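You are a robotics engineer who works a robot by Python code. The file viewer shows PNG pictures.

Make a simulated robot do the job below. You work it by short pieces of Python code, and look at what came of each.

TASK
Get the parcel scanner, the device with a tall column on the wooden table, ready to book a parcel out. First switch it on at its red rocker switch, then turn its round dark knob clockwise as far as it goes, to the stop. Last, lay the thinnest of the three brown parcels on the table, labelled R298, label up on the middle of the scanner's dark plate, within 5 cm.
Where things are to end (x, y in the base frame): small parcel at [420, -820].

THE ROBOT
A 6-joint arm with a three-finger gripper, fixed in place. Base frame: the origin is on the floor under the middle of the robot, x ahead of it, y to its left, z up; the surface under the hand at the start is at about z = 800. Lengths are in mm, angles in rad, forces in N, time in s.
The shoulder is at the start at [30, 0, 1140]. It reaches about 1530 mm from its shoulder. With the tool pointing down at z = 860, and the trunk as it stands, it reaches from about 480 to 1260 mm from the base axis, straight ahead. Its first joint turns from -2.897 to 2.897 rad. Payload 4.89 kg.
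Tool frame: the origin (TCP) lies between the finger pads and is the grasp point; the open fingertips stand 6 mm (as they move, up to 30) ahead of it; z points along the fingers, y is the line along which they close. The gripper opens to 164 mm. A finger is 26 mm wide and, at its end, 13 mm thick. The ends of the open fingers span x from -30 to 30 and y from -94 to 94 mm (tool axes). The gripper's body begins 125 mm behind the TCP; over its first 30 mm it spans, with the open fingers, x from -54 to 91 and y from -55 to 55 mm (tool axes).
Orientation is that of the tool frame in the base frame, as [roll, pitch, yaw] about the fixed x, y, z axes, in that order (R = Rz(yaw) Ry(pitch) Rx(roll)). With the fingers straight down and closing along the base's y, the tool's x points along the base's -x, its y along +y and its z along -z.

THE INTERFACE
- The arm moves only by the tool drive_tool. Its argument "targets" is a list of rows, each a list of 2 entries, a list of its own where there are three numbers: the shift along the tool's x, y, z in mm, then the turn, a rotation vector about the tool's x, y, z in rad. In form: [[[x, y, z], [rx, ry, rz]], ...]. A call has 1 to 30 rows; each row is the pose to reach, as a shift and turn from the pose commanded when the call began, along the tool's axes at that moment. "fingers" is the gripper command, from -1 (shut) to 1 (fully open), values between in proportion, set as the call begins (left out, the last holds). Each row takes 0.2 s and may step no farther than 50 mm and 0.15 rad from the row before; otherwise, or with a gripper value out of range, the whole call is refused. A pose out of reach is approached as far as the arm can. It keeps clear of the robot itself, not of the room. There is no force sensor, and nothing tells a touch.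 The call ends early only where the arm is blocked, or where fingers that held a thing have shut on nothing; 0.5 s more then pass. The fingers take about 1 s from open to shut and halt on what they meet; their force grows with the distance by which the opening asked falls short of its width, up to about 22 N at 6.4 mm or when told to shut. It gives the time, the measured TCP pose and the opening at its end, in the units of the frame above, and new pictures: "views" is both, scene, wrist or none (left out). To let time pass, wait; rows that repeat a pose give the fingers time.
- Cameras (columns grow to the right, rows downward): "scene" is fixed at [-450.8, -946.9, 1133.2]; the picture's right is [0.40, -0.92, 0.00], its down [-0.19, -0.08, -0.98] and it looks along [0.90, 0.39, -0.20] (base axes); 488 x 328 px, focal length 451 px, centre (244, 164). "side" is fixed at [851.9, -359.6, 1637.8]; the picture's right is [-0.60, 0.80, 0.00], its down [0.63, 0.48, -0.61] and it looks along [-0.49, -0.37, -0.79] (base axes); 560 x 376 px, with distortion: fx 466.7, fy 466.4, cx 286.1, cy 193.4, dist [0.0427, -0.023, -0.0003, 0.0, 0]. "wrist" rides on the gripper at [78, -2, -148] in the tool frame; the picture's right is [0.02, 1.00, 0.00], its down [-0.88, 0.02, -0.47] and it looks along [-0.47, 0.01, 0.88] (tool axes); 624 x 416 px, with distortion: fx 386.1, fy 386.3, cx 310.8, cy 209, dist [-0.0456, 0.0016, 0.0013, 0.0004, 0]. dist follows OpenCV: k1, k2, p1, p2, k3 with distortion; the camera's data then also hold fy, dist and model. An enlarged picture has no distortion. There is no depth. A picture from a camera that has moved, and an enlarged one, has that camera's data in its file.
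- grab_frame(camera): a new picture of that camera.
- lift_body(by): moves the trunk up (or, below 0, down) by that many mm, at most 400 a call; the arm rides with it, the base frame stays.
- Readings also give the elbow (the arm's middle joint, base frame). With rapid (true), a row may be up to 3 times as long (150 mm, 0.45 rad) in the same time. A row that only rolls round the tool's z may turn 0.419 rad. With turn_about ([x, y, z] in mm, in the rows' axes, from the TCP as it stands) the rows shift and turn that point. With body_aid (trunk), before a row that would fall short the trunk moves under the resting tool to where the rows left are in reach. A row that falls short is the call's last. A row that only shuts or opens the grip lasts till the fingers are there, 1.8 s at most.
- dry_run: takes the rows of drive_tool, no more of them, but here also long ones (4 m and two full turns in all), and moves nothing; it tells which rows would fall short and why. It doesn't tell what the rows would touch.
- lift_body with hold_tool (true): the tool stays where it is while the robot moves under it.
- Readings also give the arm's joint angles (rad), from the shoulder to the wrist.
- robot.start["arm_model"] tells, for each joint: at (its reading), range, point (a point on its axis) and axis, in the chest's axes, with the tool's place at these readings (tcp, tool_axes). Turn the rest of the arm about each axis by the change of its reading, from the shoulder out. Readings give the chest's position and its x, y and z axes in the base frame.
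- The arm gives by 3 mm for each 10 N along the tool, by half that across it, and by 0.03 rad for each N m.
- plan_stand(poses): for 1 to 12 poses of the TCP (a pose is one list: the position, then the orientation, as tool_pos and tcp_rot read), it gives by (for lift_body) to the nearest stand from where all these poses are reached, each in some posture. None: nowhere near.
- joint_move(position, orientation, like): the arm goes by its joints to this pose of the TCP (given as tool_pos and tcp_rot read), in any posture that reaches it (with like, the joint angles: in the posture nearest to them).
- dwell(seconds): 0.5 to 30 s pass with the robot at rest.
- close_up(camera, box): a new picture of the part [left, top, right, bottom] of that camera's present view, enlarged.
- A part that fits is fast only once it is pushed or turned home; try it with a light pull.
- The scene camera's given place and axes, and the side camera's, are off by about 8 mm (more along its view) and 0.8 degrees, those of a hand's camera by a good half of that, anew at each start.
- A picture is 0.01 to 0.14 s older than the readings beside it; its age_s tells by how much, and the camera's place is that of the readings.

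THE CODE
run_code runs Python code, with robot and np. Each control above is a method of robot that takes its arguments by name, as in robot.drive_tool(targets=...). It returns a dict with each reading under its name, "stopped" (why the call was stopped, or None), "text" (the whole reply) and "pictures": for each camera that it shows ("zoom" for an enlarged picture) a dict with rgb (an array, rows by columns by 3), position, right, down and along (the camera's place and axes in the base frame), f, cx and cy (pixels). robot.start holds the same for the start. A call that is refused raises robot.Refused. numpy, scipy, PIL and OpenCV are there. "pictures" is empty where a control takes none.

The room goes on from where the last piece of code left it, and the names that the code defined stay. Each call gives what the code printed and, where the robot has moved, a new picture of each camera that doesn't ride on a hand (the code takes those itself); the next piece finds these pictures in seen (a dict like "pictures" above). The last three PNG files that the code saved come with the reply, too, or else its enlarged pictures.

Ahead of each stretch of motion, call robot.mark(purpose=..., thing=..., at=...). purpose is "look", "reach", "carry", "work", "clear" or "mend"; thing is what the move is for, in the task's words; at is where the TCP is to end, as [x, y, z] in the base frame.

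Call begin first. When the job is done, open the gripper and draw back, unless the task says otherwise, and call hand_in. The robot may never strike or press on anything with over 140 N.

Request:
begin()

```text
The code runs in /workdir/runs/start0.
time: 0.0
tool_pos: [-12.6, -528.6, 1092.2]
tcp_rot: [-3.141, 0.0, -3.141]
opening: 163.6
joint angles: [1.651, 0.007, 0.0, 2.246, 0.0, 1.571, -1.651]
elbow: [30.8, -3.4, 1731.9]
trunk travel left (down, up): [-187.0, 203.0]
chest position: [0.1, 0.5, 1139.9]
chest axes: [[1.0, -0.0004, 0.0], [0.0004, 1.0, 0.0], [0.0, 0.0, 1.0]]
at 0 s; pictures: scene, side
```

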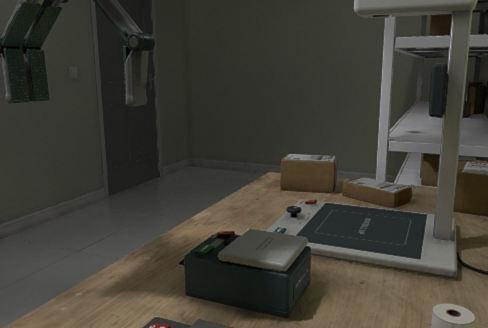

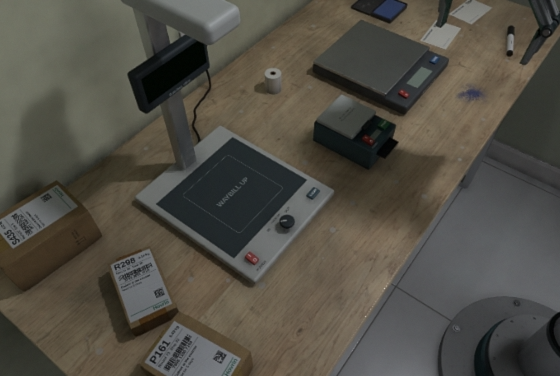

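```python
import json
from PIL import Image
s=robot.start
for k,v in s.items():
    if k not in('pictures','text'): print(k,v)
for c,p in s['pictures'].items():
    print(c,{k:v for k,v in p.items() if k!='rgb'})
def save(p,name,sc=1):
    im=Image.fromarray(np.asarray(p['rgb']).astype(np.uint8))
    if sc!=1: im=im.resize((int(im.width*sc),int(im.height*sc)),Image.LANCZOS)
    im.save(name)
z1=robot.close_up(camera='side',box=[230,180,350,290])
print(z1['text'])
z1=z1['pictures']['zoom']
print({k:v for k,v in z1.items() if k!='rgb'},z1['rgb'].shape)
z2=robot.close_up(camera='side',box=[80,230,220,350])['pictures']['zoom']
w0=robot.grab_frame(camera='wrist')['pictures']['wrist']
print({k:v for k,v in w0.items() if k!='rgb'})
save(z1,'z1.png');save(z2,'z2.png');save(w0,'w0.png')
```

```text
stopped None
time 0.0
tool_pos [-12.6, -528.6, 1092.2]
tcp_rot [-3.141, 0.0, -3.141]
opening 163.6
joint angles [1.651, 0.007, 0.0, 2.246, 0.0, 1.571, -1.651]
elbow [30.8, -3.4, 1731.9]
trunk travel left (down, up) [-187.0, 203.0]
chest position [0.1, 0.5, 1139.9]
chest axes [[1.0, -0.0004, 0.0], [0.0004, 1.0, 0.0], [0.0, 0.0, 1.0]]
arm_model {'at': [1.65073, 0.00628, 0.0, 2.24589, 0.0, 1.5708, -1.65038], 'range': [[-2.86234, 2.86234], [-0.90757, 1.46608], [0.0, 0.0], [0.48869, 2.9147], [-2.86234, 2.86234], [-2.00713, 2.00713], [-3.00197, 3.00197]], 'point': [[30.0, 0.0, -178.0], [30.0, 0.0, 0.0], [29.9, -1.1, 177.8], [29.7, -3.7, 592.8], [-4.4, -429.6, 250.8], [-12.4, -529.2, 250.8], [-12.4, -529.2, 185.8]], 'axis': [[0.0, 0.0, -1.0], [0.0, 0.0, 0.0], [0.0, 0.0, 0.0], [0.0, 0.0, 0.0], [-0.0798, -0.9968, 0.0], [0.9968, -0.0798, 0.0], [0.0, 0.0, -1.0]], 'slides': [False, False, False, False, False, False, False], 'tcp': [-12.4, -529.2, -46.2], 'tool_axes': [[-1.0, 0.0004, 0.0], [0.0004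, 1.0, 0.0], [0.0, 0.0, -1.0]]}
scene {'position': array([-450.8, -946.9, 1133.2]), 'right': array([ 0.3989, -0.917 ,  0.    ]), 'down': array([-0.1858, -0.0808, -0.9793]), 'along': array([ 0.898 ,  0.3907, -0.2026]), 'f': 450.6, 'cx': 244.0, 'cy': 164.0, 'age_s': 0.081}
wrist {'position': array([ -89.5, -531.5, 1241.2]), 'right': array([-0.0201,  0.9998,  0.0016]), 'down': array([0.8807, 0.0169, 0.4733]), 'along': array([ 0.4732,  0.0109, -0.8809]), 'f': 386.1, 'cx': 310.8, 'cy': 209.0, 'fy': 386.3, 'dist': array([-0.0456,  0.0016,  0.0013,  0.0004,  0.    ]), 'model': 'radial', 'age_s': 0.083}
side {'position': array([ 851.9, -359.6, 1637.8]), 'right': array([-0.6004,  0.7997,  0.    ]), 'down': array([ 0.6331,  0.4754, -0.6109]), 'along': array([-0.4885, -0.3668, -0.7917]), 'f': 466.7, 'cx': 286.1, 'cy': 193.4, 'fy': 466.4, 'dist': array([ 0.0427, -0.023 , -0.0003,  0.    ,  0.    ]), 'model': 'radial', 'age_s': 0.094}
3.42 times; it has an f, cx and cy of its own
{'position': array([ 851.9, -359.6, 1637.8]), 'right': array([-0.6004,  0.7997,  0.    ]), 'down': array([ 0.6331,  0.4754, -0.6109]), 'along': array([-0.4885, -0.3668, -0.7917]), 'f': 1594.4, 'cx': 266.6, 'cy': 45.6, 'age_s': 0.094} (375, 560, 3)
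{'position': array([ -89.5, -531.5, 1241.2]), 'right': array([-0.0201,  0.9998,  0.0016]), 'down': array([0.8807, 0.0169, 0.4733]), 'along': array([ 0.4732,  0.0109, -0.8809]), 'f': 386.1, 'cx': 310.8, 'cy': 209.0, 'fy': 386.3, 'dist': array([-0.0456,  0.0016,  0.0013,  0.0004,  0.    ]), 'model': 'radial', 'age_s': 0.083}
at 0 s; pictures: z1.png, z2.png, w0.png
```

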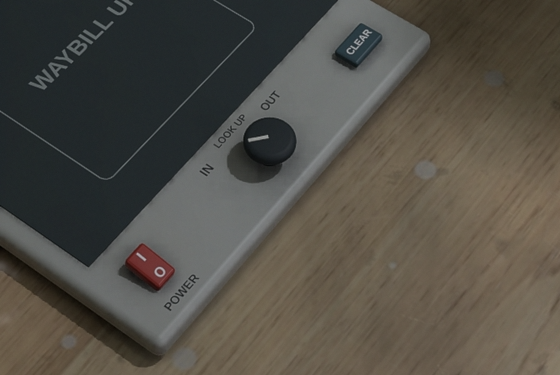

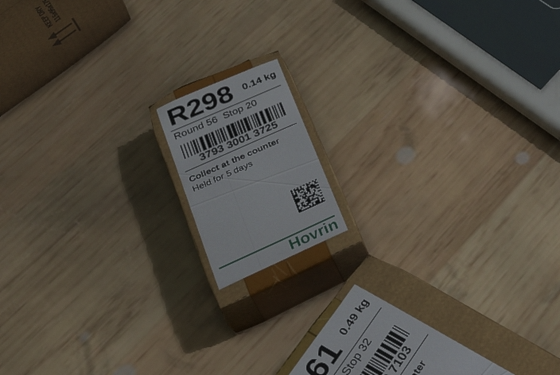

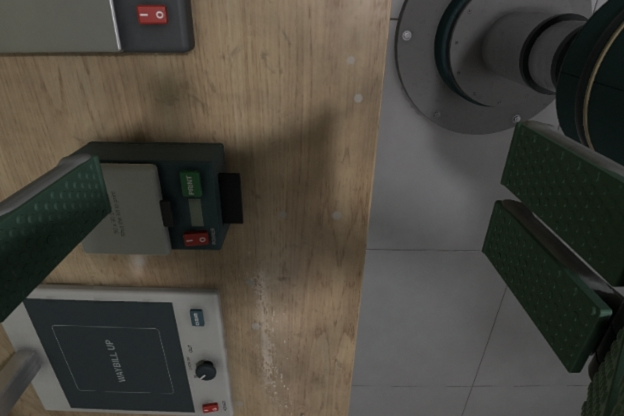

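```python
def zoom(cam,box,name=None):
    p=robot.close_up(camera=cam,box=box)['pictures']['zoom']
    if name: save(p,name)
    return p
z3=zoom('scene',[262,180,352,240],'z3.png')
z4=zoom('wrist',[130,296,310,416],'z4.png')
z5=zoom('scene',[270,130,420,230],'z5.png')
for z in (z3,z4,z5): print({k:v for k,v in z.items() if k in('f','cx','cy')},z['rgb'].shape)
```

```text
{'f': 2443.2, 'cx': -97.6, 'cy': -85.4} (328, 488, 3)
{'f': 1284.8, 'cx': 621.2, 'cy': -289.8} (414, 624, 3)
{'f': 1465.9, 'cx': -84.6, 'cy': 111.9} (328, 488, 3)
at 0 s; pictures: z3.png, z4.png, z5.png
```

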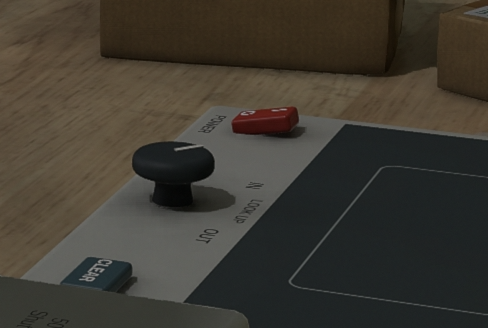

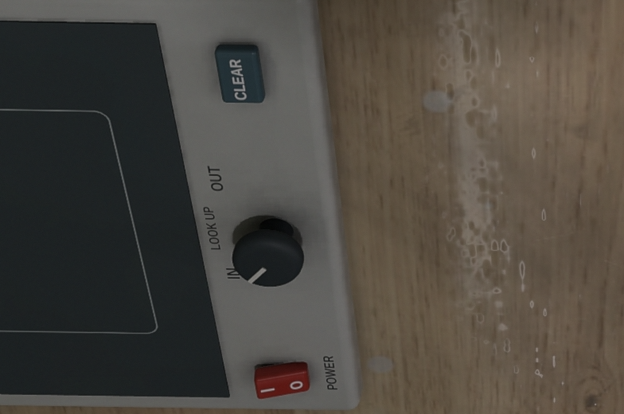

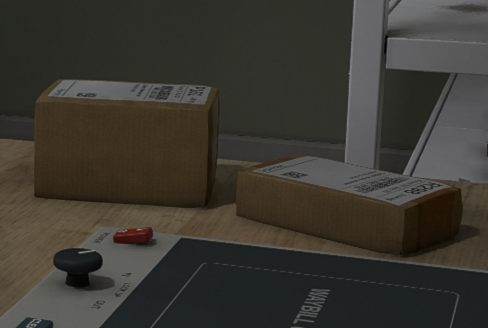

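```python
import cv2
def ray(p,u,v):
    if 'dist' in p and p.get('dist') is not None:
        K=np.array([[p['f'],0,p['cx']],[0,p.get('fy',p['f']),p['cy']],[0,0,1]])
        x,y=cv2.undistortPoints(np.array([[[u,v]]],float),K,np.array(p['dist'],float)).ravel()
    else:
        x=(u-p['cx'])/p['f'];y=(v-p['cy'])/p['f']
    d=np.array(p['right'])*x+np.array(p['down'])*y+np.array(p['along'])
    return np.array(p['position'],float),d/np.linalg.norm(d)
def atz(p,u,v,z):
    o,d=ray(p,u,v);return o+d*(z-o[2])/d[2]
def tri(*obs):
    A=np.zeros((3,3));b=np.zeros(3);rs=[]
    for p,u,v in obs:
        o,d=ray(p,u,v);M=np.eye(3)-np.outer(d,d);A+=M;b+=M@o;rs.append((o,M))
    X=np.linalg.solve(A,b)
    return X.round(1),[round(float(np.linalg.norm(M@(X-o))),1) for o,M in rs]
def proj(p,X):
    d=np.array(X,float)-p['position'];x=d@p['right']/(d@p['along']);y=d@p['down']/(d@p['along'])
    if p.get('dist') is not None:
        k1,k2,p1,p2,k3=p['dist'];r=x*x+y*y;s=1+k1*r+k2*r*r+k3*r**3
        x,y=x*s+2*p1*x*y+p2*(r+2*x*x),y*s+p1*(r+2*y*y)+2*p2*x*y
    return np.array([p['cx']+p['f']*x,p['cy']+p.get('fy',p['f'])*y])
np.set_printoptions(suppress=True,precision=3)
print('knob top',tri((z1,270,139),(z3,174,150),(z4,268,261)))
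print('plate corner',tri((z1,90,266),(z3,345,124),(z4,230,398)))
print('I',tri((z1,141,257),(z3,279,110),(z4,267,389)))
print('O',tri((z1,160,272),(z3,247,113),(z4,296,385)))
print('clear',tri((z1,359,42),(z3,97,269),(z4,237,79)))
for a in [((z1,270,139),(z3,174,150),(z4,268,261)),((z1,90,266),(z3,345,124),(z4,230,398))]:
    print(tri(a[0],a[1]),tri(a[0],a[2]),tri(a[1],a[2]))
z6=zoom('side',[100,100,370,300],'z6.png')
z7=zoom('wrist',[0,256,250,416],'z7.png')
z8=zoom('scene',[250,140,488,300],'z8.png')
```

```text
knob top (array([ 417.2, -682.3,  847.7]), [2.2, 6.3, 6.2])
plate corner (array([ 542.1, -719.7,  829.9]), [1.4, 5.0, 4.9])
I (array([ 522.7, -696.2,  838.2]), [1.7, 5.3, 5.3])
O (array([ 522.8, -682.4,  835.5]), [1.6, 5.0, 5.0])
clear (array([ 316.2, -686.7,  835.1]), [2.3, 5.0, 5.0])
(array([ 422.5, -680.6,  852.4]), [0.9, 0.9]) (array([ 416.1, -683.7,  840.9]), [0.7, 0.7]) (array([ 407. , -682.6,  853.2]), [5.2, 5.2])
(array([ 545.2, -718.5,  833.7]), [1.3, 1.3]) (array([ 541.5, -720.7,  824.6]), [0.5, 0.5]) (array([ 533.7, -719.8,  833.9]), [4.3, 4.3])
at 0 s; pictures: z6.png, z7.png, z8.png
```

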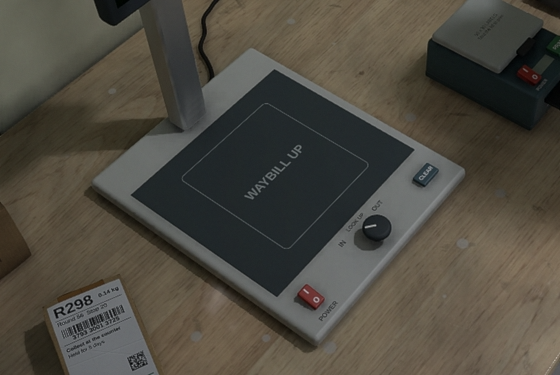

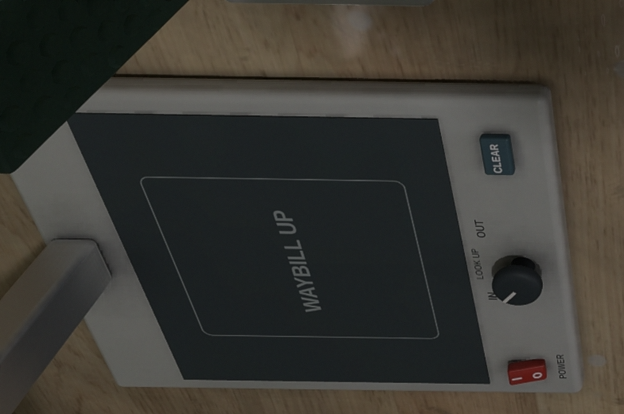

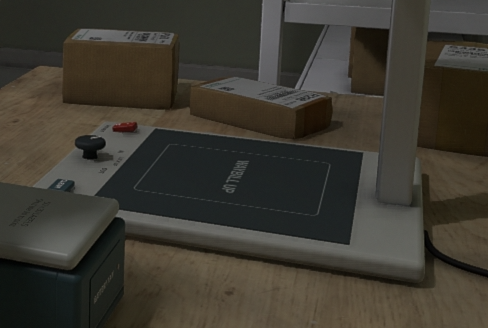

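```python
z9=zoom('side',[90,0,300,180],'z9.png')
z10=zoom('scene',[330,0,488,130],'z10.png')
z11=zoom('scene',[0,0,180,120],'z11.png')
for z in (z6,z7,z8,z9,z10,z11): print({k:v for k,v in z.items() if k in('f','cx','cy')},z['rgb'].shape)
```

```text
{'f': 877.9, 'cx': 375.0, 'cy': 175.3} (375, 560, 3)
{'f': 911.2, 'cx': 767.6, 'cy': -103.5} (414, 624, 3)
{'f': 923.7, 'cx': -12.2, 'cy': 49.2} (328, 488, 3)
{'f': 979.8, 'cx': 469.8, 'cy': 403.3} (375, 560, 3)
{'f': 1136.9, 'cx': -127.6, 'cy': 413.8} (328, 488, 3)
{'f': 1221.6, 'cx': 661.5, 'cy': 444.6} (328, 488, 3)
at 0 s; pictures: z9.png, z10.png, z11.png
```

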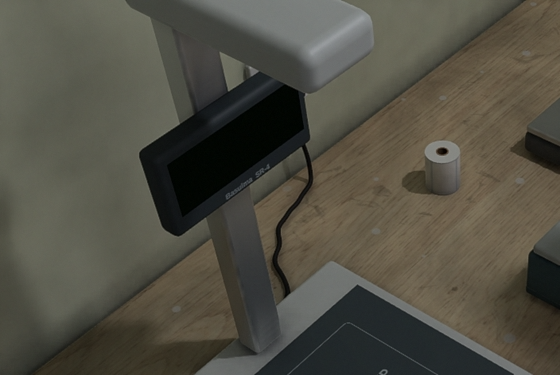

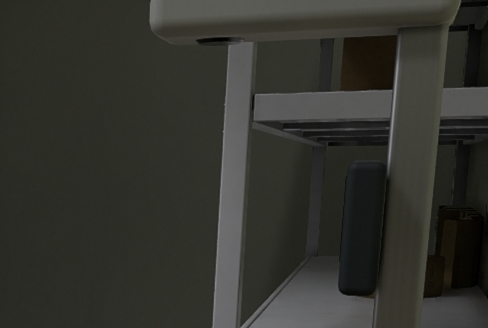

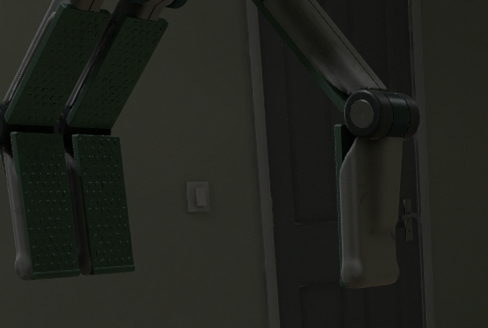

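```python
from scipy.optimize import least_squares
from scipy.spatial.transform import Rotation as Rot
def adj(p,c):
    R=Rot.from_rotvec(c[3:6]).as_matrix();q=dict(p)
    q['position']=np.array(p['position'])+c[:3]
    for k in('right','down','along'): q[k]=R@np.array(p[k])
    return q
pts={
 'knob':[('side',z1,270,139),('scene',z3,174,150),('w',z4,268,261)],
 'pFL':[('side',z1,90,266),('scene',z3,345,124),('w',z4,230,398)],
 'I':[('side',z1,141,257),('scene',z3,279,110),('w',z4,267,389)],
 'O':[('side',z1,160,272),('scene',z3,247,113),('w',z4,296,385)],
 'clear':[('side',z1,359,42),('scene',z3,97,269),('w',z4,237,79)],
 'pFR':[('side',z6,415,150),('w',z7,439,118)],
 'pBR':[('side',z6,274.5,69.5),('scene',z8,350,244)],
 'pBL':[('side',z6,131,193),('scene',z8,363,152),('w',z7,184,379)],
}
names=list(pts);cams=['side','scene','w']
sig={'side':(6,.010),'scene':(6,.010),'w':(3,.006)}
def res(x):
    C={c:x[6*i:6*i+6] for i,c in enumerate(cams)};P=x[18:].reshape(-1,3);r=[]
    for c in cams: r+=list(C[c][:3]/sig[c][0])+list(C[c][3:]/sig[c][1])
    for n,X in zip(names,P):
        for c,p,u,v in pts[n]: r+=list((proj(adj(p,C[c]),X)-[u,v])/1.2)
    zs=[P[names.index(n)][2] for n in('pFL','pFR','pBR','pBL')]
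    r+=list((np.array(zs)-np.mean(zs))/0.2)
    return np.array(r)
x0=np.r_[np.zeros(18),np.concatenate([tri(*[o[1:] for o in pts[n]])[0] for n in names])]
sol=least_squares(res,x0,x_scale=np.r_[[1,1,1,.001,.001,.001]*3,np.ones(len(names)*3)])
print(sol.cost);C={c:sol.x[6*i:6*i+6] for i,c in enumerate(cams)};print(C)
P=dict(zip(names,sol.x[18:].reshape(-1,3)))
for n in P: print(n,P[n])
print('centre',np.mean([P[n] for n in('pFL','pFR','pBR','pBL')],0))
S=lambda p:adj(p,C['side']);Sc=lambda p:adj(p,C['scene'])
def atx(p,u,v,x):
    o,d=ray(p,u,v);return o+d*(x-o[0])/d[0]
print('head front bottom',[atx(Sc(z10),152,35,x) for x in(380,420,460)])
print('lens',atx(Sc(z10),220,41,420))
print('display',atx(Sc(z10),340,295,340),atx(Sc(z10),348,162,340))
for z in (1210,1250):
  print('head',z,atz(S(z9),310,93,z),atz(S(z9),374,48,z),atz(S(z9),305,55,z),atz(S(z9),368,15,z))
# parcel
for a,b in [((153,88),(449,187)),((276,58),(395,205)),((347,231),(249,171)),((219,289),(304,157))]:
    print('label',tri((S(z2),*a),(Sc(z5),*b)))
```

```text
10.418499297758457
{'side': array([-1.707, -3.817, -1.796,  0.008,  0.005,  0.   ]), 'scene': array([-4.488, -2.262, -3.08 , -0.002,  0.004,  0.006]), 'w': array([1.549, 1.52 , 1.219, 0.001, 0.001, 0.002])}
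knob [ 413.566 -679.091  845.619]
pFL [ 538.324 -716.143  827.412]
I [ 518.915 -692.732  835.727]
O [ 518.958 -678.874  833.011]
clear [ 313.003 -683.907  832.848]
pFR [ 287.774 -715.906  827.412]
pBR [ 288.855 -935.101  827.418]
pBL [ 537.34  -935.486  827.459]
centre [ 413.073 -825.659  827.425]
head front bottom [array([ 380.   , -792.066, 1224.563]), array([ 420.   , -784.543, 1229.086]), array([ 460.   , -777.02 , 1233.609])]
lens [ 420.    -832.749 1222.786]
display [ 340.    -928.214 1053.456] [ 340.    -926.274 1137.503]
head 1210 [ 428.88  -819.519 1210.   ] [ 356.996 -819.92  1210.   ] [ 395.862 -854.965 1210.   ] [ 325.122 -853.174 1210.   ]
head 1250 [ 468.439 -776.693 1250.   ] [ 403.305 -777.056 1250.   ] [ 438.522 -808.81  1250.   ] [ 374.424 -807.187 1250.   ]
label (array([ 689.2, -888.8,  848.9]), [5.6, 5.6])
label (array([ 628.2, -852.9,  844.2]), [1.4, 1.4])
label (array([ 683.3, -735.5,  844.5]), [0.7, 0.7])
label (array([ 751.2, -767.4,  844.1]), [1.0, 1.0])
at 0 s; pictures: none, as the robot has not moved
```

```python
z12=zoom('scene',[335,163,417,218],'z12.png')
z13=zoom('side',[100,240,300,376],'z13.png')
z14=zoom('side',[225,205,318,268],'z14.png')
for n,uv in dict(IN=(207,170),LOOK=(230,131),OUT=(270,100)).items(): print(n,atz(S(z1),*uv,827.4))
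print('ptr',atz(S(z1),249,139,846),atz(S(z1),268,136,846))
print('knob edges',atz(S(z1),243,141,843),atz(S(z1),296,141,843))
for uv in [(132,162),(215,162),(174,150),(174,177),(153,199),(194,199)]: print(uv,atx(Sc(z3),*uv,413.5))
```

```text
IN [ 445.16  -702.913  827.4  ]
LOOK [ 414.176 -709.332  827.4  ]
OUT [ 380.517 -703.83   827.4  ]
ptr [ 421.907 -688.783  846.   ] [ 413.281 -681.041  846.   ]
knob edges [ 423.615 -692.004  843.   ] [ 404.339 -666.696  843.   ]
(132, 162) [ 413.5   -662.544  839.566]
(215, 162) [ 413.5   -695.893  843.877]
(174, 150) [ 413.5   -679.428  846.584]
(174, 177) [ 413.5   -679.689  835.724]
(153, 199) [ 413.5   -671.411  825.684]
(194, 199) [ 413.5   -687.932  827.93 ]
at 0 s; pictures: z12.png, z13.png, z14.png
```

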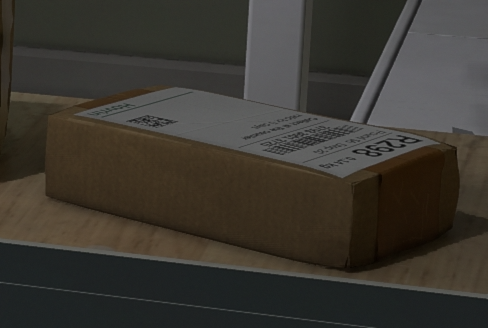

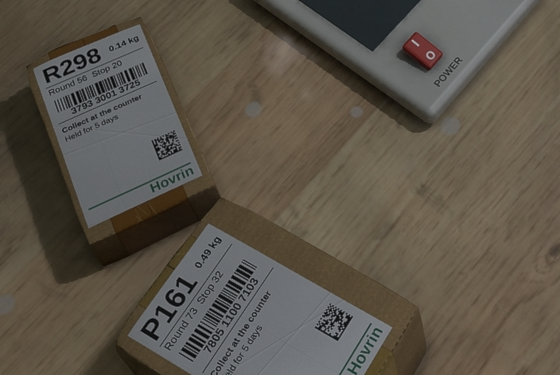

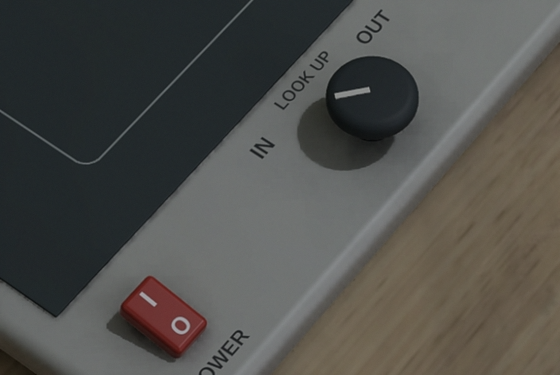

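```python
for a,b in [((153,95),(442,143)),((276,58),(338,178)),((347,231),(75,114)),((219,289),(178,87))]:
    print('label',tri((S(z2),*a),(Sc(z12),*b)))
print('top corners',[atz(S(z2),*uv,841) for uv in [(149,95),(279,52),(359,243),(222,308)]])
print('bottom',atz(S(z2),236,333,800),atx(Sc(z12),350,270,615),atx(Sc(z12),46,195,683))
for a,b in [((219,198),(208,106)),((420,308),(36,100))]:
    print('P161',tri((S(z13),*a),(Sc(z5),*b)))
print([atz(S(z13),*uv,895) for uv in [(219,198),(420,308),(117,343)]])
# fingertips at start
for uv in [(22,279),(79,276),(92,275),(134,271),(345,288),(398,284)]:
    print(uv,[ (lambda o,d:(o+d*(y-o[1])/d[1]))(*ray(Sc(z11),*uv)) for y in ((-447,) if uv[0]<200 else (-623,))])

def Rof(r): return Rot.from_euler('xyz',r).as_matrix()
def Rdown(xdeg,tilt=0):
    a=np.radians(xdeg);x=np.array([np.cos(a),np.sin(a),0]);z=np.array([0,0,-1.]);y=np.cross(z,x)
    return np.c_[x,y,z]@Rot.from_rotvec([0,np.radians(tilt),0]).as_matrix()
cmdp=np.array([-12.4,-528.7,1093.0]);cmdR=Rdown(180)
def rows_of(poses):
    return [[list(map(float,cmdR.T@(np.array(p)-cmdp))),list(map(float,Rot.from_matrix(cmdR.T@R).as_rotvec()))] for p,R in poses]
print(robot.dry_run(targets=rows_of([([519,-655,920],Rdown(180)),([519,-655,855],Rdown(180)),([414,-680,860],Rdown(180)),([414,-680,860],Rdown(75)),([685,-812,830],Rdown(64,-20)),([420,-820,857],Rdown(90,-20))]))['text'])
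```

```text
label (array([ 692.2, -889.3,  847.2]), [2.9, 2.9])
label (array([ 628. , -853.6,  843.6]), [1.1, 1.1])
label (array([ 683.5, -736.9,  844.3]), [0.6, 0.6])
label (array([ 751.5, -769.4,  844.3]), [0.9, 0.9])
top corners [array([ 692.682, -898.816,  841.   ]), array([ 623.241, -858.173,  841.   ]), array([ 683.806, -727.136,  841.   ]), array([ 757.436, -760.392,  841.   ])]
bottom [ 757.942 -762.985  800.   ] [ 615.    -860.689  809.615] [ 683.    -726.744  807.078]
P161 (array([ 697. , -696.5,  890.9]), [0.5, 0.5])
P161 (array([ 674.7, -557.6,  888.5]), [1.0, 1.0])
[array([ 697.7 , -694.08,  895.  ]), array([ 675.903, -555.031,  895.   ]), array([ 793.884, -678.289,  895.   ])]
(22, 279) [array([ -53.62 , -447.   , 1088.191])]
(79, 276) [array([ -21.884, -447.   , 1087.515])]
(92, 275) [array([ -14.175, -447.   , 1087.505])]
(134, 271) [array([  12.042, -447.   , 1087.859])]
(345, 288) [array([ -42.612, -623.   , 1088.998])]
(398, 284) [array([  -5.886, -623.   , 1088.05 ])]
every row is in reach
at 0 s; pictures: scene, side
```

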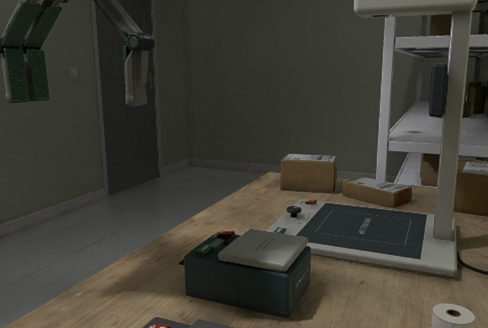

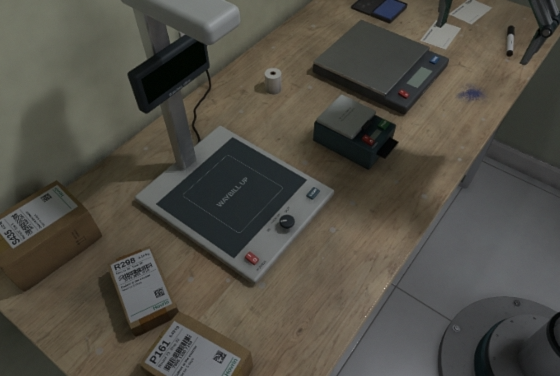

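```python
from scipy.spatial.transform import Slerp
def ease(n):
    t=np.arange(1,n+1)/n
    if n<=2: return t
    a=min(0.5,2.5/n);v=1/(1-a)
    return np.where(t<a,v*t*t/(2*a),np.where(t>1-a,1-v*(1-t)**2/(2*a),v*(t-a/2)))
def plan(way,step=42,astep=0.13,blend=0):
    ps=[cmdp]+[np.array(p,float) for p,_ in way];Rs=[cmdR]+[R for _,R in way]
    L=[max(np.linalg.norm(ps[i+1]-ps[i])/step,np.linalg.norm(Rot.from_matrix(Rs[i].T@Rs[i+1]).as_rotvec())/astep,1e-3) for i in range(len(way))]
    s=np.r_[0,np.cumsum(L)];T=s[-1];sl=Slerp(s,Rot.from_matrix(Rs));ps=np.array(ps)
    n=int(np.ceil(min(2*T,T+2.5)))
    f=lambda u:np.array([np.interp(u,s,ps[:,k]) for k in range(3)])
    out=[]
    for u in np.clip(ease(n)*T,0,T):
        w=min(blend,u,T-u);us=np.clip(np.linspace(u-w,u+w,9),0,T)
        out.append((np.mean([f(q) for q in us],0),sl(us).mean().as_matrix()))
    return out
def drive(poses,**kw):
    global cmdp,cmdR,last
    r=robot.drive_tool(targets=rows_of(poses),**kw);last=r
    cmdp,cmdR=np.array(poses[-1][0],float),poses[-1][1]
    print({k:r[k] for k in('stopped','time','tool_pos','tcp_rot','opening','joint angles')})
    return r
cmdp=np.array(robot.start['tool_pos']);cmdR=Rdown(180)
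robot.mark(purpose='reach',thing='red rocker switch of the parcel scanner',at=[520,-659,912])
r=drive(plan([([520,-659,912],Rdown(180))]),fingers=-0.33,views='wrist')
w1=r['pictures']['wrist'];save(w1,'w1.png',1.6)
```

```text
{'stopped': None, 'time': 3.9, 'tool_pos': [520.3, -658.2, 915.4], 'tcp_rot': [-3.138, -0.006, 3.139], 'opening': 54.6, 'joint angles': [0.93, 0.639, 0.0, 2.403, -0.005, 1.571, -0.927]}
at 4 s; pictures: scene, side, w1.png
```

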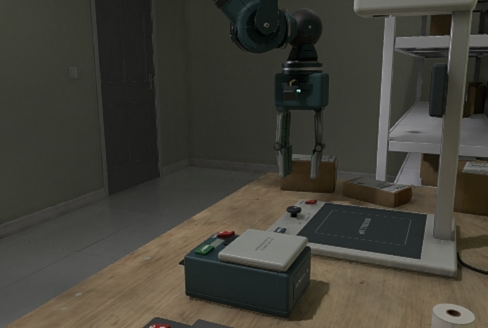

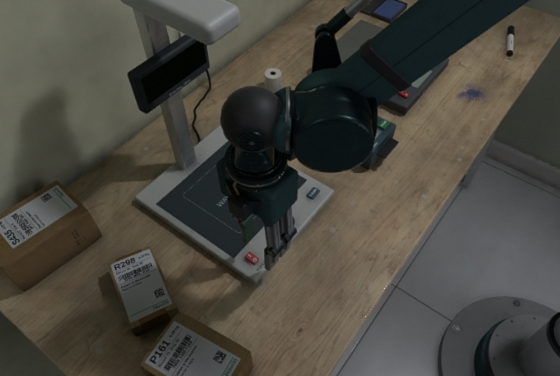

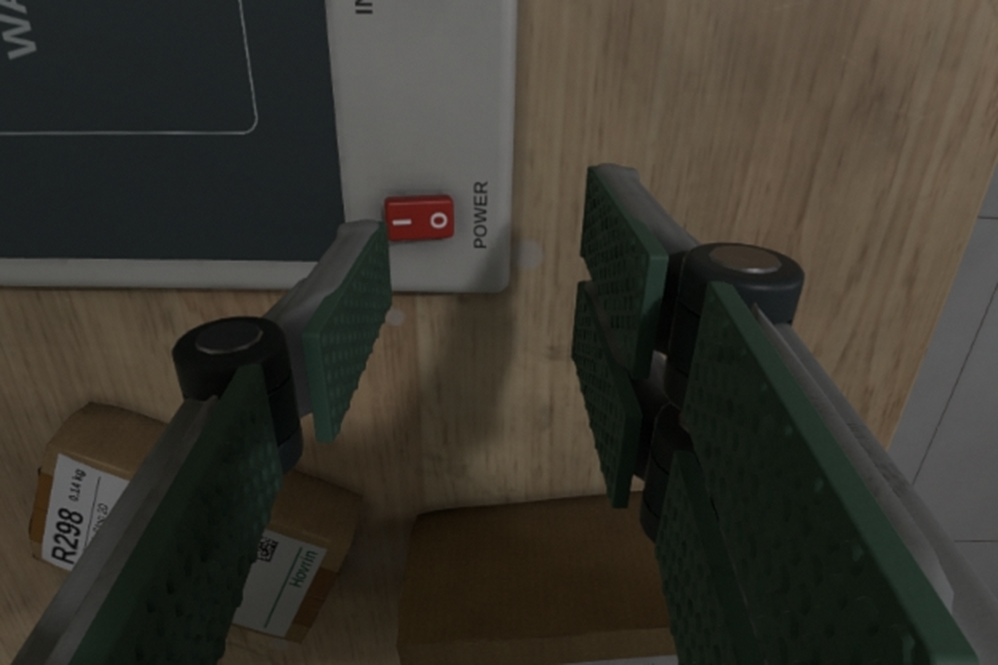

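```python
a1=zoom('wrist',[180,60,420,240],'a1.png')
a2=zoom('scene',[250,155,346,225],'a2.png')
a3=zoom('side',[220,215,314,280],'a3.png')
print({k:v for k,v in a1.items() if k!='rgb'});print(last['text'])
```

```text
{'position': array([ 443.3, -658.8, 1061.2]), 'right': array([-0.018,  1.   , -0.004]), 'down': array([0.883, 0.018, 0.47 ]), 'along': array([ 0.47 ,  0.004, -0.883]), 'f': 876.8, 'cx': 337.1, 'cy': 343.1, 'age_s': 0.1}
time: 3.9
tool_pos: [520.3, -658.2, 915.4]
tcp_rot: [-3.138, -0.006, 3.139]
opening: 54.6
joint angles: [0.93, 0.639, 0.0, 2.403, -0.005, 1.571, -0.927]
elbow: [243.9, -281.3, 1618.5]
joints allow a turn about the tool's z of: [3.84, -1.92]
trunk travel left (down, up): [-187.0, 203.0]
chest position: [0.1, 0.6, 1139.9]
chest axes: [[1.0, 0.0001, 0.0001], [-0.0001, 1.0, -0.0001], [-0.0001, 0.0001, 1.0]]
at 4 s; pictures: a1.png, a2.png, a3.png
```

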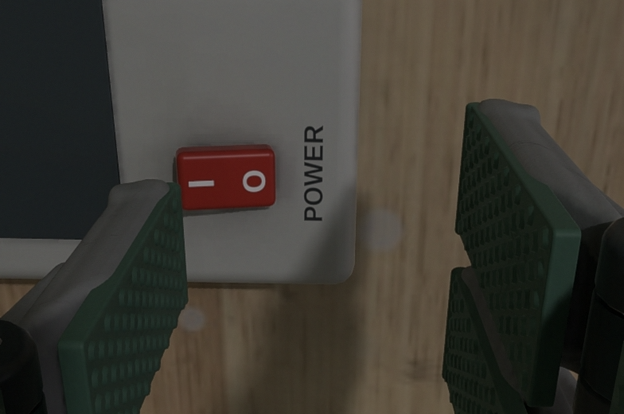

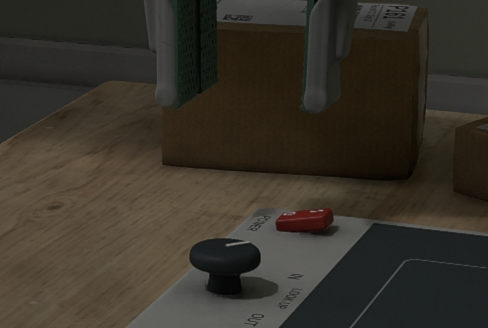

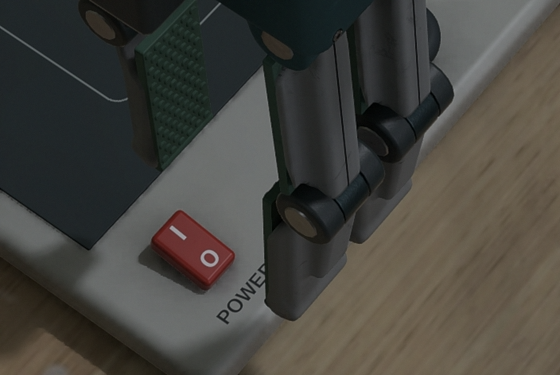

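```python
def adjw(p,c):
    B=np.c_[p['right'],p['down'],p['along']]
    return adj(p,np.r_[B@c[:3],B@c[3:]])
A=lambda c,p,C:(adjw if c=='w' else adj)(p,C[c])
pts['I']+=[('w',a1,201,183.5),('side',a3,178,233)]
pts['O']+=[('w',a1,254,181.5),('side',a3,210,259)]
tp=np.array(last['tool_pos']);tR=Rof(last['tcp_rot'])
tips=[('w',a1,178,183,13,-1),('w',a1,188,303,-13,-1),('w',a1,466,103,30,1),('w',a1,455,232,4,1),('w',a1,452,268,-4,1),('w',a1,443,375,-30,1),
('scene',a2,178,108,30,1),('scene',a2,217,82,-30,1),('scene',a2,300,109,13,-1),('side',a3,162,171,-13,-1),('side',a3,265,304,-30,1)]
def res(x):
    C={c:x[6*i:6*i+6] for i,c in enumerate(cams)};tip=x[18];P=x[19:].reshape(-1,3);r=[]
    for c in cams: r+=list(C[c][:3]/sig[c][0])+list(C[c][3:]/sig[c][1])
    for n,X in zip(names,P):
        for c,p,u,v in pts[n]: r+=list((proj(A(c,p,C),X)-[u,v])/(4 if (p is z4 or p is z7) else 2))
    zs=[P[names.index(n)][2] for n in('pFL','pFR','pBR','pBL')]
    r+=list((np.array(zs)-np.mean(zs))/0.2)
    r.append((tip-29)/2)
    for c,p,u,v,tx,sy in tips: r+=list((proj(A(c,p,C),tp+tR@[tx,27.3*sy,tip])-[u,v])/2)
    return np.array(r)
x0=np.r_[np.zeros(18),29,np.concatenate([P[n] for n in names])]
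sol=least_squares(res,x0,x_scale=np.r_[[1,1,1,.001,.001,.001]*3,np.ones(len(names)*3+1)])
print(sol.cost,'tip',sol.x[18]);C={c:sol.x[6*i:6*i+6] for i,c in enumerate(cams)};print(C)
P=dict(zip(names,sol.x[19:].reshape(-1,3)))
for n in P: print(n,P[n])
print('centre',np.mean([P[n] for n in('pFL','pFR','pBR','pBL')],0));print(sol.fun[-22:])
W=lambda p:adjw(p,C['w'])
print('rocker ends',atz(W(a1),178,182,P['I'][2]+1),atz(W(a1),275,180,P['O'][2]-1))
sc=seen['scene'] if 'scene' in seen else robot.start['pictures']['scene']
print('wrist ball',atx(Sc(sc),305,9,520),atx(Sc(sc),322,26,520),'j4 hub',atx(Sc(sc),260,53,460),atx(Sc(sc),260,24,460))
print('head',atx(Sc(z10),152,35,415),atx(Sc(z10),220,41,415))
```

```text
15.009330674230991 tip 26.11146345698837
{'side': array([-0.215, -1.154, -3.488,  0.007, -0.   , -0.   ]), 'scene': array([ 0.541,  0.75 , -2.224,  0.002,  0.006,  0.004]), 'w': array([ 3.253,  5.731,  8.864, -0.005,  0.002,  0.001])}
knob [ 420.66  -676.658  845.063]
pFL [ 544.151 -714.261  826.019]
I [ 524.975 -690.388  834.652]
O [ 525.035 -676.651  831.851]
clear [ 319.915 -680.941  831.753]
pFR [ 295.024 -713.176  826.01 ]
pBR [ 294.887 -932.65   826.004]
pBL [ 543.129 -933.425  826.022]
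centre [ 419.298 -823.378  826.014]
[ 1.455  0.326  0.477 -0.188 -0.026 -0.519 -0.345 -0.124 -0.474  0.047
 -0.824  0.636  0.714 -0.47   0.428 -0.076 -0.302  0.293  0.81   0.89
 -0.667 -0.709]
rocker ends [ 524.28  -696.031  835.652] [ 524.825 -671.15   830.851]
wrist ball [ 520.    -661.761 1253.886] [ 520.    -699.545 1217.784] j4 hub [ 460.    -583.308 1162.929] [ 460.    -583.133 1221.661]
head [ 415.    -786.176 1227.142] [ 415.    -833.748 1220.743]
at 4 s; pictures: none, as the robot has not moved
```

```python
cmdp=np.array([520.3,-658.5,914.0]);R0=Rdown(180)
robot.mark(purpose='work',thing='red rocker switch of the parcel scanner',at=[524,-659,856.5])
r=drive([([521.5,-659,905],R0),([523.5,-659,888],R0),([524,-659,874],R0),([524,-659,865],R0),([524,-659,860],R0),([524,-659,856.5],R0)])
b1=zoom('scene',[265,170,346,225],'b1.png')
b2=zoom('side',[110,20,240,120],'b2.png')
b3=zoom('wrist',[160,80,400,240],'b3.png')
```

```text
{'stopped': None, 'time': 5.4, 'tool_pos': [524.6, -661.5, 858.0], 'tcp_rot': [-3.132, 0.0, 3.137], 'opening': 55.7, 'joint angles': [0.927, 0.714, 0.0, 2.485, -0.007, 1.564, -0.923]}
at 5 s; pictures: scene, side, b1.png, b2.png, b3.png
```

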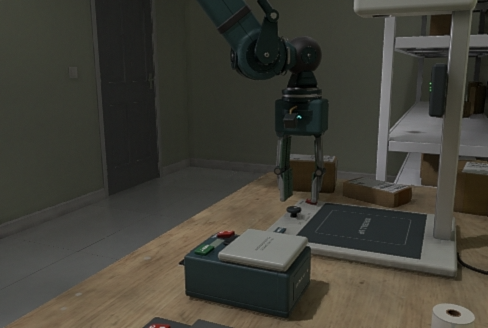

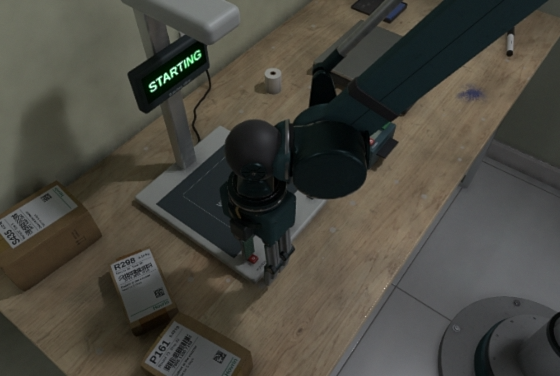

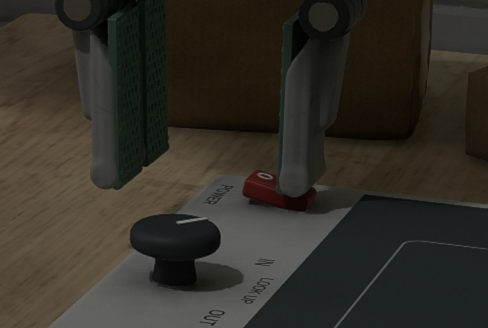

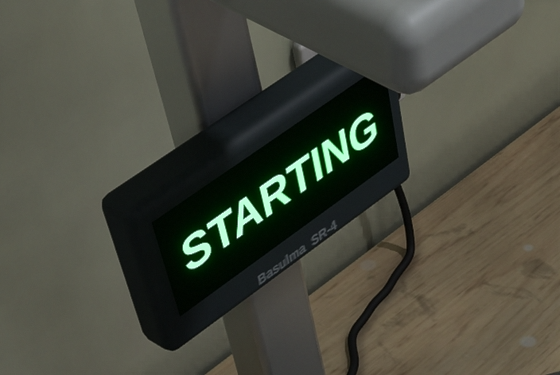

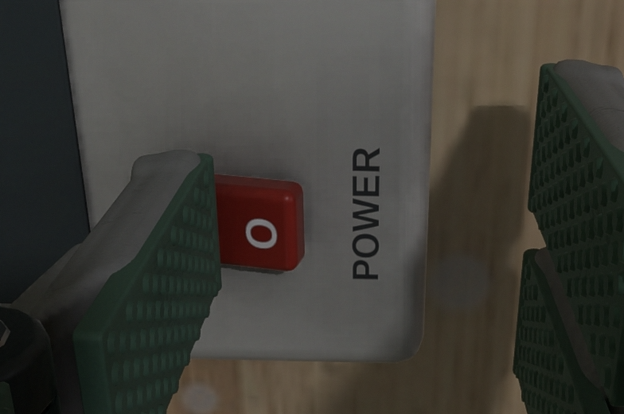

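```python
robot.mark(purpose='reach',thing='round dark knob of the parcel scanner',at=[420.5,-676.7,886])
r=drive([([524,-659,866],R0),([518,-660,882],R0),([497,-663.5,891],R0),([467,-668.5,893],R0),([440,-673.3,891],R0),([425,-676,888],R0),([420.5,-676.7,886],R0)])
c1=zoom('scene',[255,175,336,230],'c1.png')
c2=zoom('wrist',[190,80,430,240],'c2.png')
```

```text
{'stopped': None, 'time': 7.3, 'tool_pos': [421.0, -677.6, 885.7], 'tcp_rot': [-3.137, -0.001, 3.138], 'opening': 55.0, 'joint angles': [1.049, 0.632, 0.0, 2.491, -0.002, 1.567, -1.045]}
at 7 s; pictures: scene, side, c1.png, c2.png
```

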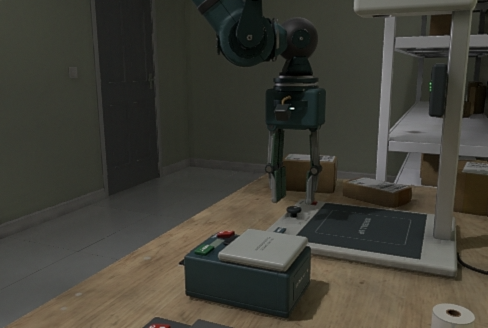

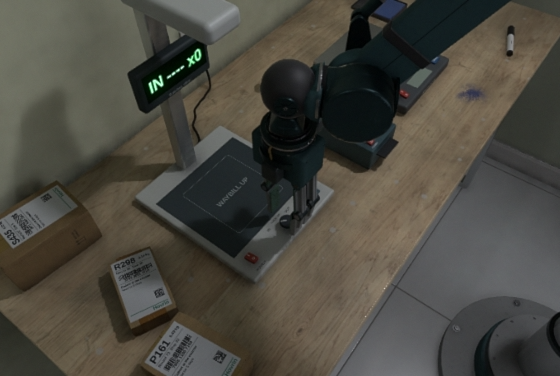

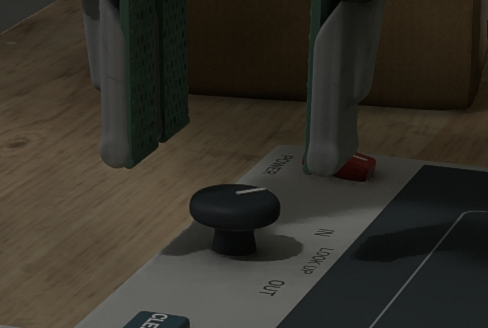

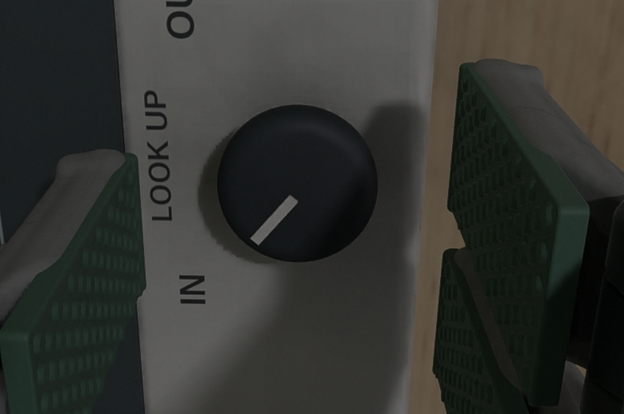

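```python
print(tri((W(c2),297.5,183),(Sc(c1),235,206.5)))
print(atz(W(c2),297.5,183,840.5),atz(W(c2),218,183,840.5),atz(W(c2),377,183,840.5))
a=atz(W(c2),294,198,845);b=atz(W(c2),254,242,845);print(a,b,np.degrees(np.arctan2(*(b-a)[1::-1])))
print(atx(Sc(c1),235,254,413),atx(Sc(c1),190,208,421),atx(Sc(c1),280,208,421),atx(Sc(c1),320,175,408))
```

```text
(array([ 418.2, -677.6,  841.5]), [0.1, 0.1])
[ 418.615 -677.686  840.5  ] [ 418.92  -693.569  840.5  ] [ 418.31  -661.812  840.5  ]
[ 420.098 -678.276  845.   ] [ 429.622 -686.239  845.   ] -39.89780206140334
[ 413.    -679.423  825.911] [ 421.    -660.019  837.961] [ 421.    -692.992  842.075] [ 408.    -710.603  859.883]
at 7 s; pictures: none, as the robot has not moved
```

```python
K=np.array([418.8,-677.0,857.5])
robot.mark(purpose='reach',thing='round dark knob of the parcel scanner',at=list(K))
r=drive([([419.6,-676.9,878],R0),([418.8,-677,865],R0),(K,R0)])
r=drive([(K,R0)],fingers=27/82-1)
d1=zoom('scene',[255,175,336,230],'d1.png')
d2=zoom('wrist',[190,100,430,260],'d2.png')
```

```text
{'stopped': None, 'time': 8.4, 'tool_pos': [419.3, -679.7, 855.5], 'tcp_rot': [-3.137, -0.003, 3.138], 'opening': 55.0, 'joint angles': [1.049, 0.672, 0.0, 2.536, -0.003, 1.567, -1.045]}
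{'stopped': None, 'time': 9.4, 'tool_pos': [419.3, -679.7, 855.6], 'tcp_rot': [-3.137, -0.003, 3.138], 'opening': 31.2, 'joint angles': [1.049, 0.672, 0.0, 2.536, -0.003, 1.567, -1.045]}
at 9 s; pictures: scene, side, d1.png, d2.png
```

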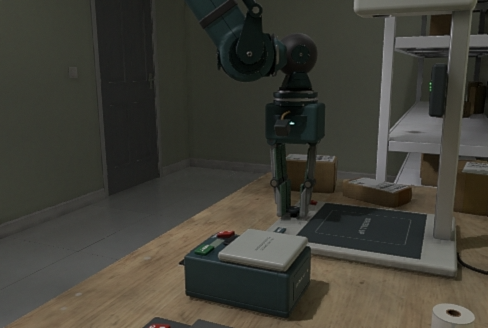

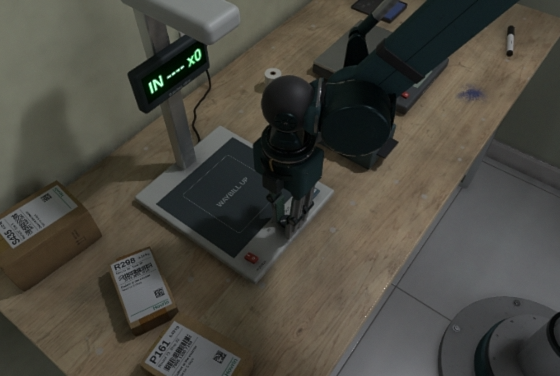

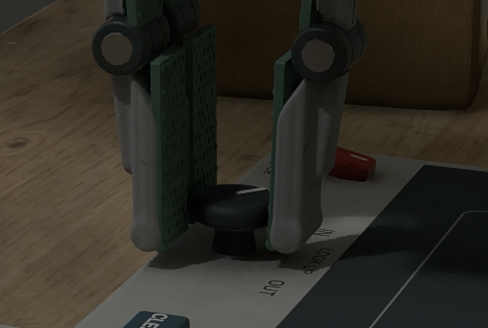

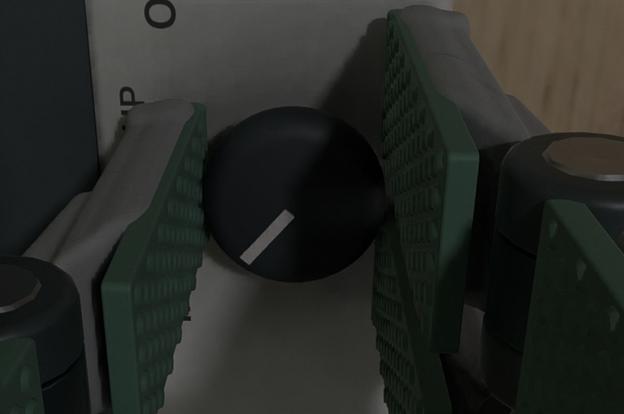

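```python
K2=K+[0,1.2,1.0]
robot.mark(purpose='work',thing='round dark knob of the parcel scanner',at=list(K2))
r=drive([(K2,Rdown(180-a)) for a in (4,12,23,35,47,59,71,82,91,98,103,106)])
e1=zoom('side',[110,20,350,260],'e1.png')
e2=zoom('wrist',[190,100,430,260],'e2.png')
e3=zoom('scene',[255,175,336,230],'e3.png')
```

```text
{'stopped': None, 'time': 12.1, 'tool_pos': [418.8, -677.7, 857.7], 'tcp_rot': [3.139, 0.002, 1.3], 'opening': 31.2, 'joint angles': [1.049, 0.67, 0.0, 2.536, 0.0, 1.567, 0.794]}
at 12 s; pictures: scene, side, e1.png, e2.png, e3.png
```

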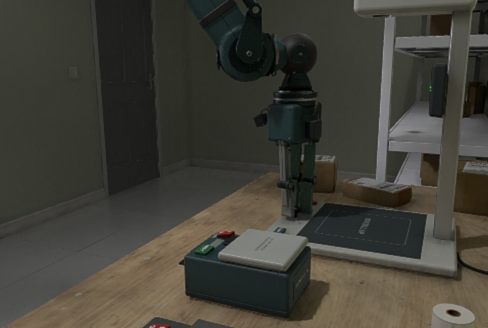

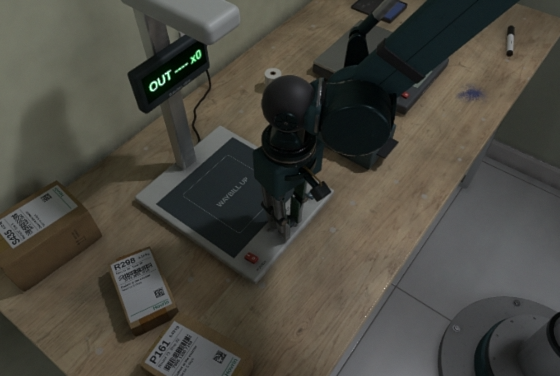

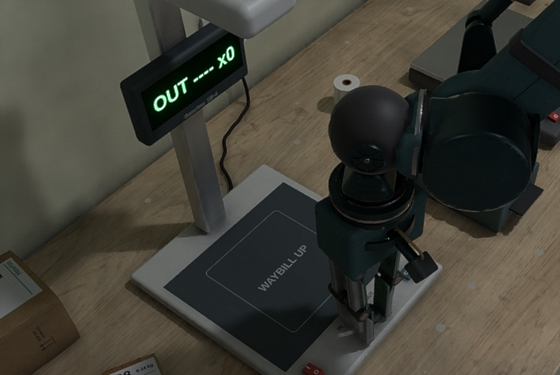

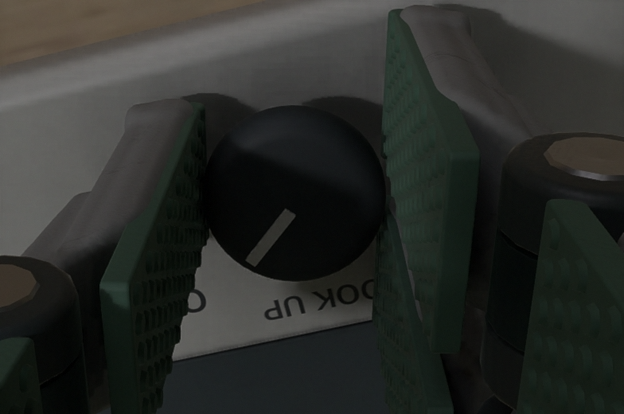

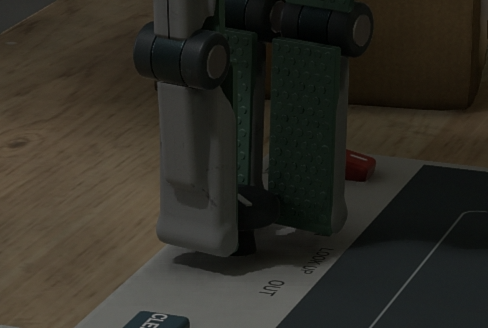

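```python
for p,a,b in((d2,(290,213),(244,261)),(e2,(291,212),(251,263))):
    a=atz(W(p),*a,845);b=atz(W(p),*b,845);print(a,b,np.degrees(np.arctan2(*(b-a)[1::-1])))
for a,b in [((276,58),(338,178)),((347,231),(75,114)),((219,289),(178,87))]:
    print('label',tri((S(z2),*a),(Sc(z12),*b)))
print(tri((S(z2),276,58),(Sc(z12),338,178),(W(w1),59/1.6,454/1.6)),tri((S(z2),347,231),(Sc(z12),75,114),(W(w1),327/1.6,547/1.6)),tri((S(z2),219,289),(Sc(z12),178,87),(W(w1),284/1.6,637/1.6)))
tc=np.array([atz(S(z2),*uv,841) for uv in [(149,95),(279,52),(359,243),(222,308)]]);print(tc,tc.mean(0))
ax=(tc[2]+tc[3]-tc[0]-tc[1])/2;print(np.linalg.norm(ax),np.degrees(np.arctan2(ax[1],ax[0])),np.linalg.norm(tc[2]-tc[3]))
print('bottom',tri((Sc(z12),350,270),(W(w1),91/1.6,402/1.6)),tri((Sc(z12),46,195),(W(w1),362/1.6,494/1.6)))
for a,b in [((219,198),(208,106)),((420,308),(36,100))]:
    print('P161',tri((S(z13),*a),(Sc(z5),*b)))
print([atz(S(z13),*uv,890) for uv in [(219,198),(420,308),(117,343)]])
sd=robot.start['pictures']['side']
print('S435',atz(S(sd),102,235,800),atz(S(sd),24,291,800))
for z in (1222,1235,1260):
  print('head',z,atz(S(z9),310,93,z),atz(S(z9),374,48,z),atz(S(z9),305,55,z),atz(S(z9),368,15,z))
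f1=zoom('side',[90,235,210,345],'f1.png')
```

```text
[ 420.795 -677.989  845.   ] [ 430.155 -686.008  845.   ] -40.586432833357776
[ 419.266 -679.17   845.   ] [ 409.908 -686.901  845.   ] -140.43904421653716
label (array([ 633.3, -852.1,  841.8]), [1.1, 1.1])
label (array([ 688.9, -735.5,  842.9]), [0.7, 0.7])
label (array([ 756.7, -768.3,  842.6]), [0.9, 0.9])
(array([ 633.2, -852. ,  841.7]), [1.2, 0.9, 0.3]) (array([ 688.3, -735.5,  842.2]), [0.5, 1.3, 1.2]) (array([ 756.9, -767.8,  842.5]), [0.6, 1.4, 0.8])
[[ 698.124 -896.422  841.   ]
 [ 628.972 -855.533  841.   ]
 [ 689.478 -724.904  841.   ]
 [ 762.856 -758.359  841.   ]] [ 694.857 -808.805  841.   ]
148.2230798295062 65.00965880411083 80.64504054481554
bottom (array([ 630.4, -858. ,  804.4]), [0.4, 0.4]) (array([ 686. , -725.2,  806. ]), [0.6, 0.6])
P161 (array([ 702.2, -695.1,  889.6]), [0.9, 0.9])
P161 (array([ 680.4, -556.1,  887.9]), [1.3, 1.3])
[array([ 702.107, -694.027,  890.   ]), array([ 680.417, -554.279,  890.   ]), array([ 798.676, -678.447,  890.   ])]
S435 [ 658.067 -981.581  800.   ] [ 829.386 -999.318  800.   ]
head 1222 [ 446.954 -801.218 1222.   ] [ 378.01  -801.169 1222.   ] [ 415.179 -835.273 1222.   ] [ 347.381 -833.084 1222.   ]
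head 1235 [ 459.715 -787.331 1235.   ] [ 392.945 -787.283 1235.   ] [ 428.942 -820.312 1235.   ] [ 363.281 -818.192 1235.   ]
head 1260 [ 484.255 -760.624 1260.   ] [ 421.665 -760.579 1260.   ] [ 455.409 -791.54  1260.   ] [ 393.859 -789.553 1260.   ]
at 12 s; pictures: f1.png
```

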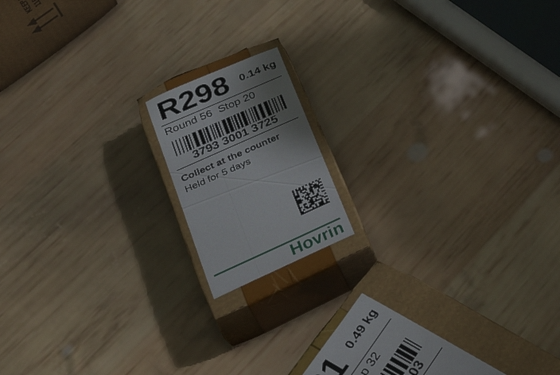

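```python
Rg=Rdown(65,-20);u=np.array([np.cos(np.radians(65)),np.sin(np.radians(65)),0])
G=np.array([695,-808.8,842.0])+4*u
pre=G-70*Rg[:,2];print(pre,Rg[:,2])
poses=plan([(K2+[0,0,50],Rdown(74)),(pre,Rg)],step=40,blend=0.5)
for p,_ in poses[:5]: print(p)
print(robot.dry_run(targets=rows_of(poses+[(G,Rg),([420,-816,890],Rdown(90,-20)),([420,-816,864],Rdown(90,-20))]))['text'])
robot.mark(purpose='clear',thing='round dark knob of the parcel scanner',at=list(K2))
r=drive([(cmdp,cmdR)],fingers=52/82-1)
robot.mark(purpose='reach',thing='thinnest brown parcel, labelled R298',at=list(pre))
r=drive(poses,fingers=118/82-1,views='wrist')
w2=r['pictures']['wrist'];save(w2,'w2.png',1.6)
g1=zoom('scene',[320,140,434,218],'g1.png')
```

```text
[ 706.809 -783.476  907.778] [-0.145 -0.31  -0.94 ]
[ 418.8   -675.8    866.026]
[ 418.811 -675.804  888.592]
[ 434.079 -681.512  908.001]
[ 468.894 -694.529  908.375]
[ 504.141 -707.706  908.286]
every row is in reach
{'stopped': None, 'time': 12.8, 'tool_pos': [418.8, -676.8, 858.3], 'tcp_rot': [3.138, 0.003, 1.288], 'opening': 51.8, 'joint angles': [1.051, 0.67, 0.0, 2.534, 0.002, 1.567, 0.803]}
{'stopped': None, 'time': 15.7, 'tool_pos': [707.3, -784.3, 907.3], 'tcp_rot': [-3.137, 0.35, 1.131], 'opening': 117.5, 'joint angles': [0.764, 0.892, 0.0, 2.21, -0.335, 1.464, 1.264]}
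at 16 s; pictures: scene, side, w2.png, g1.png
```

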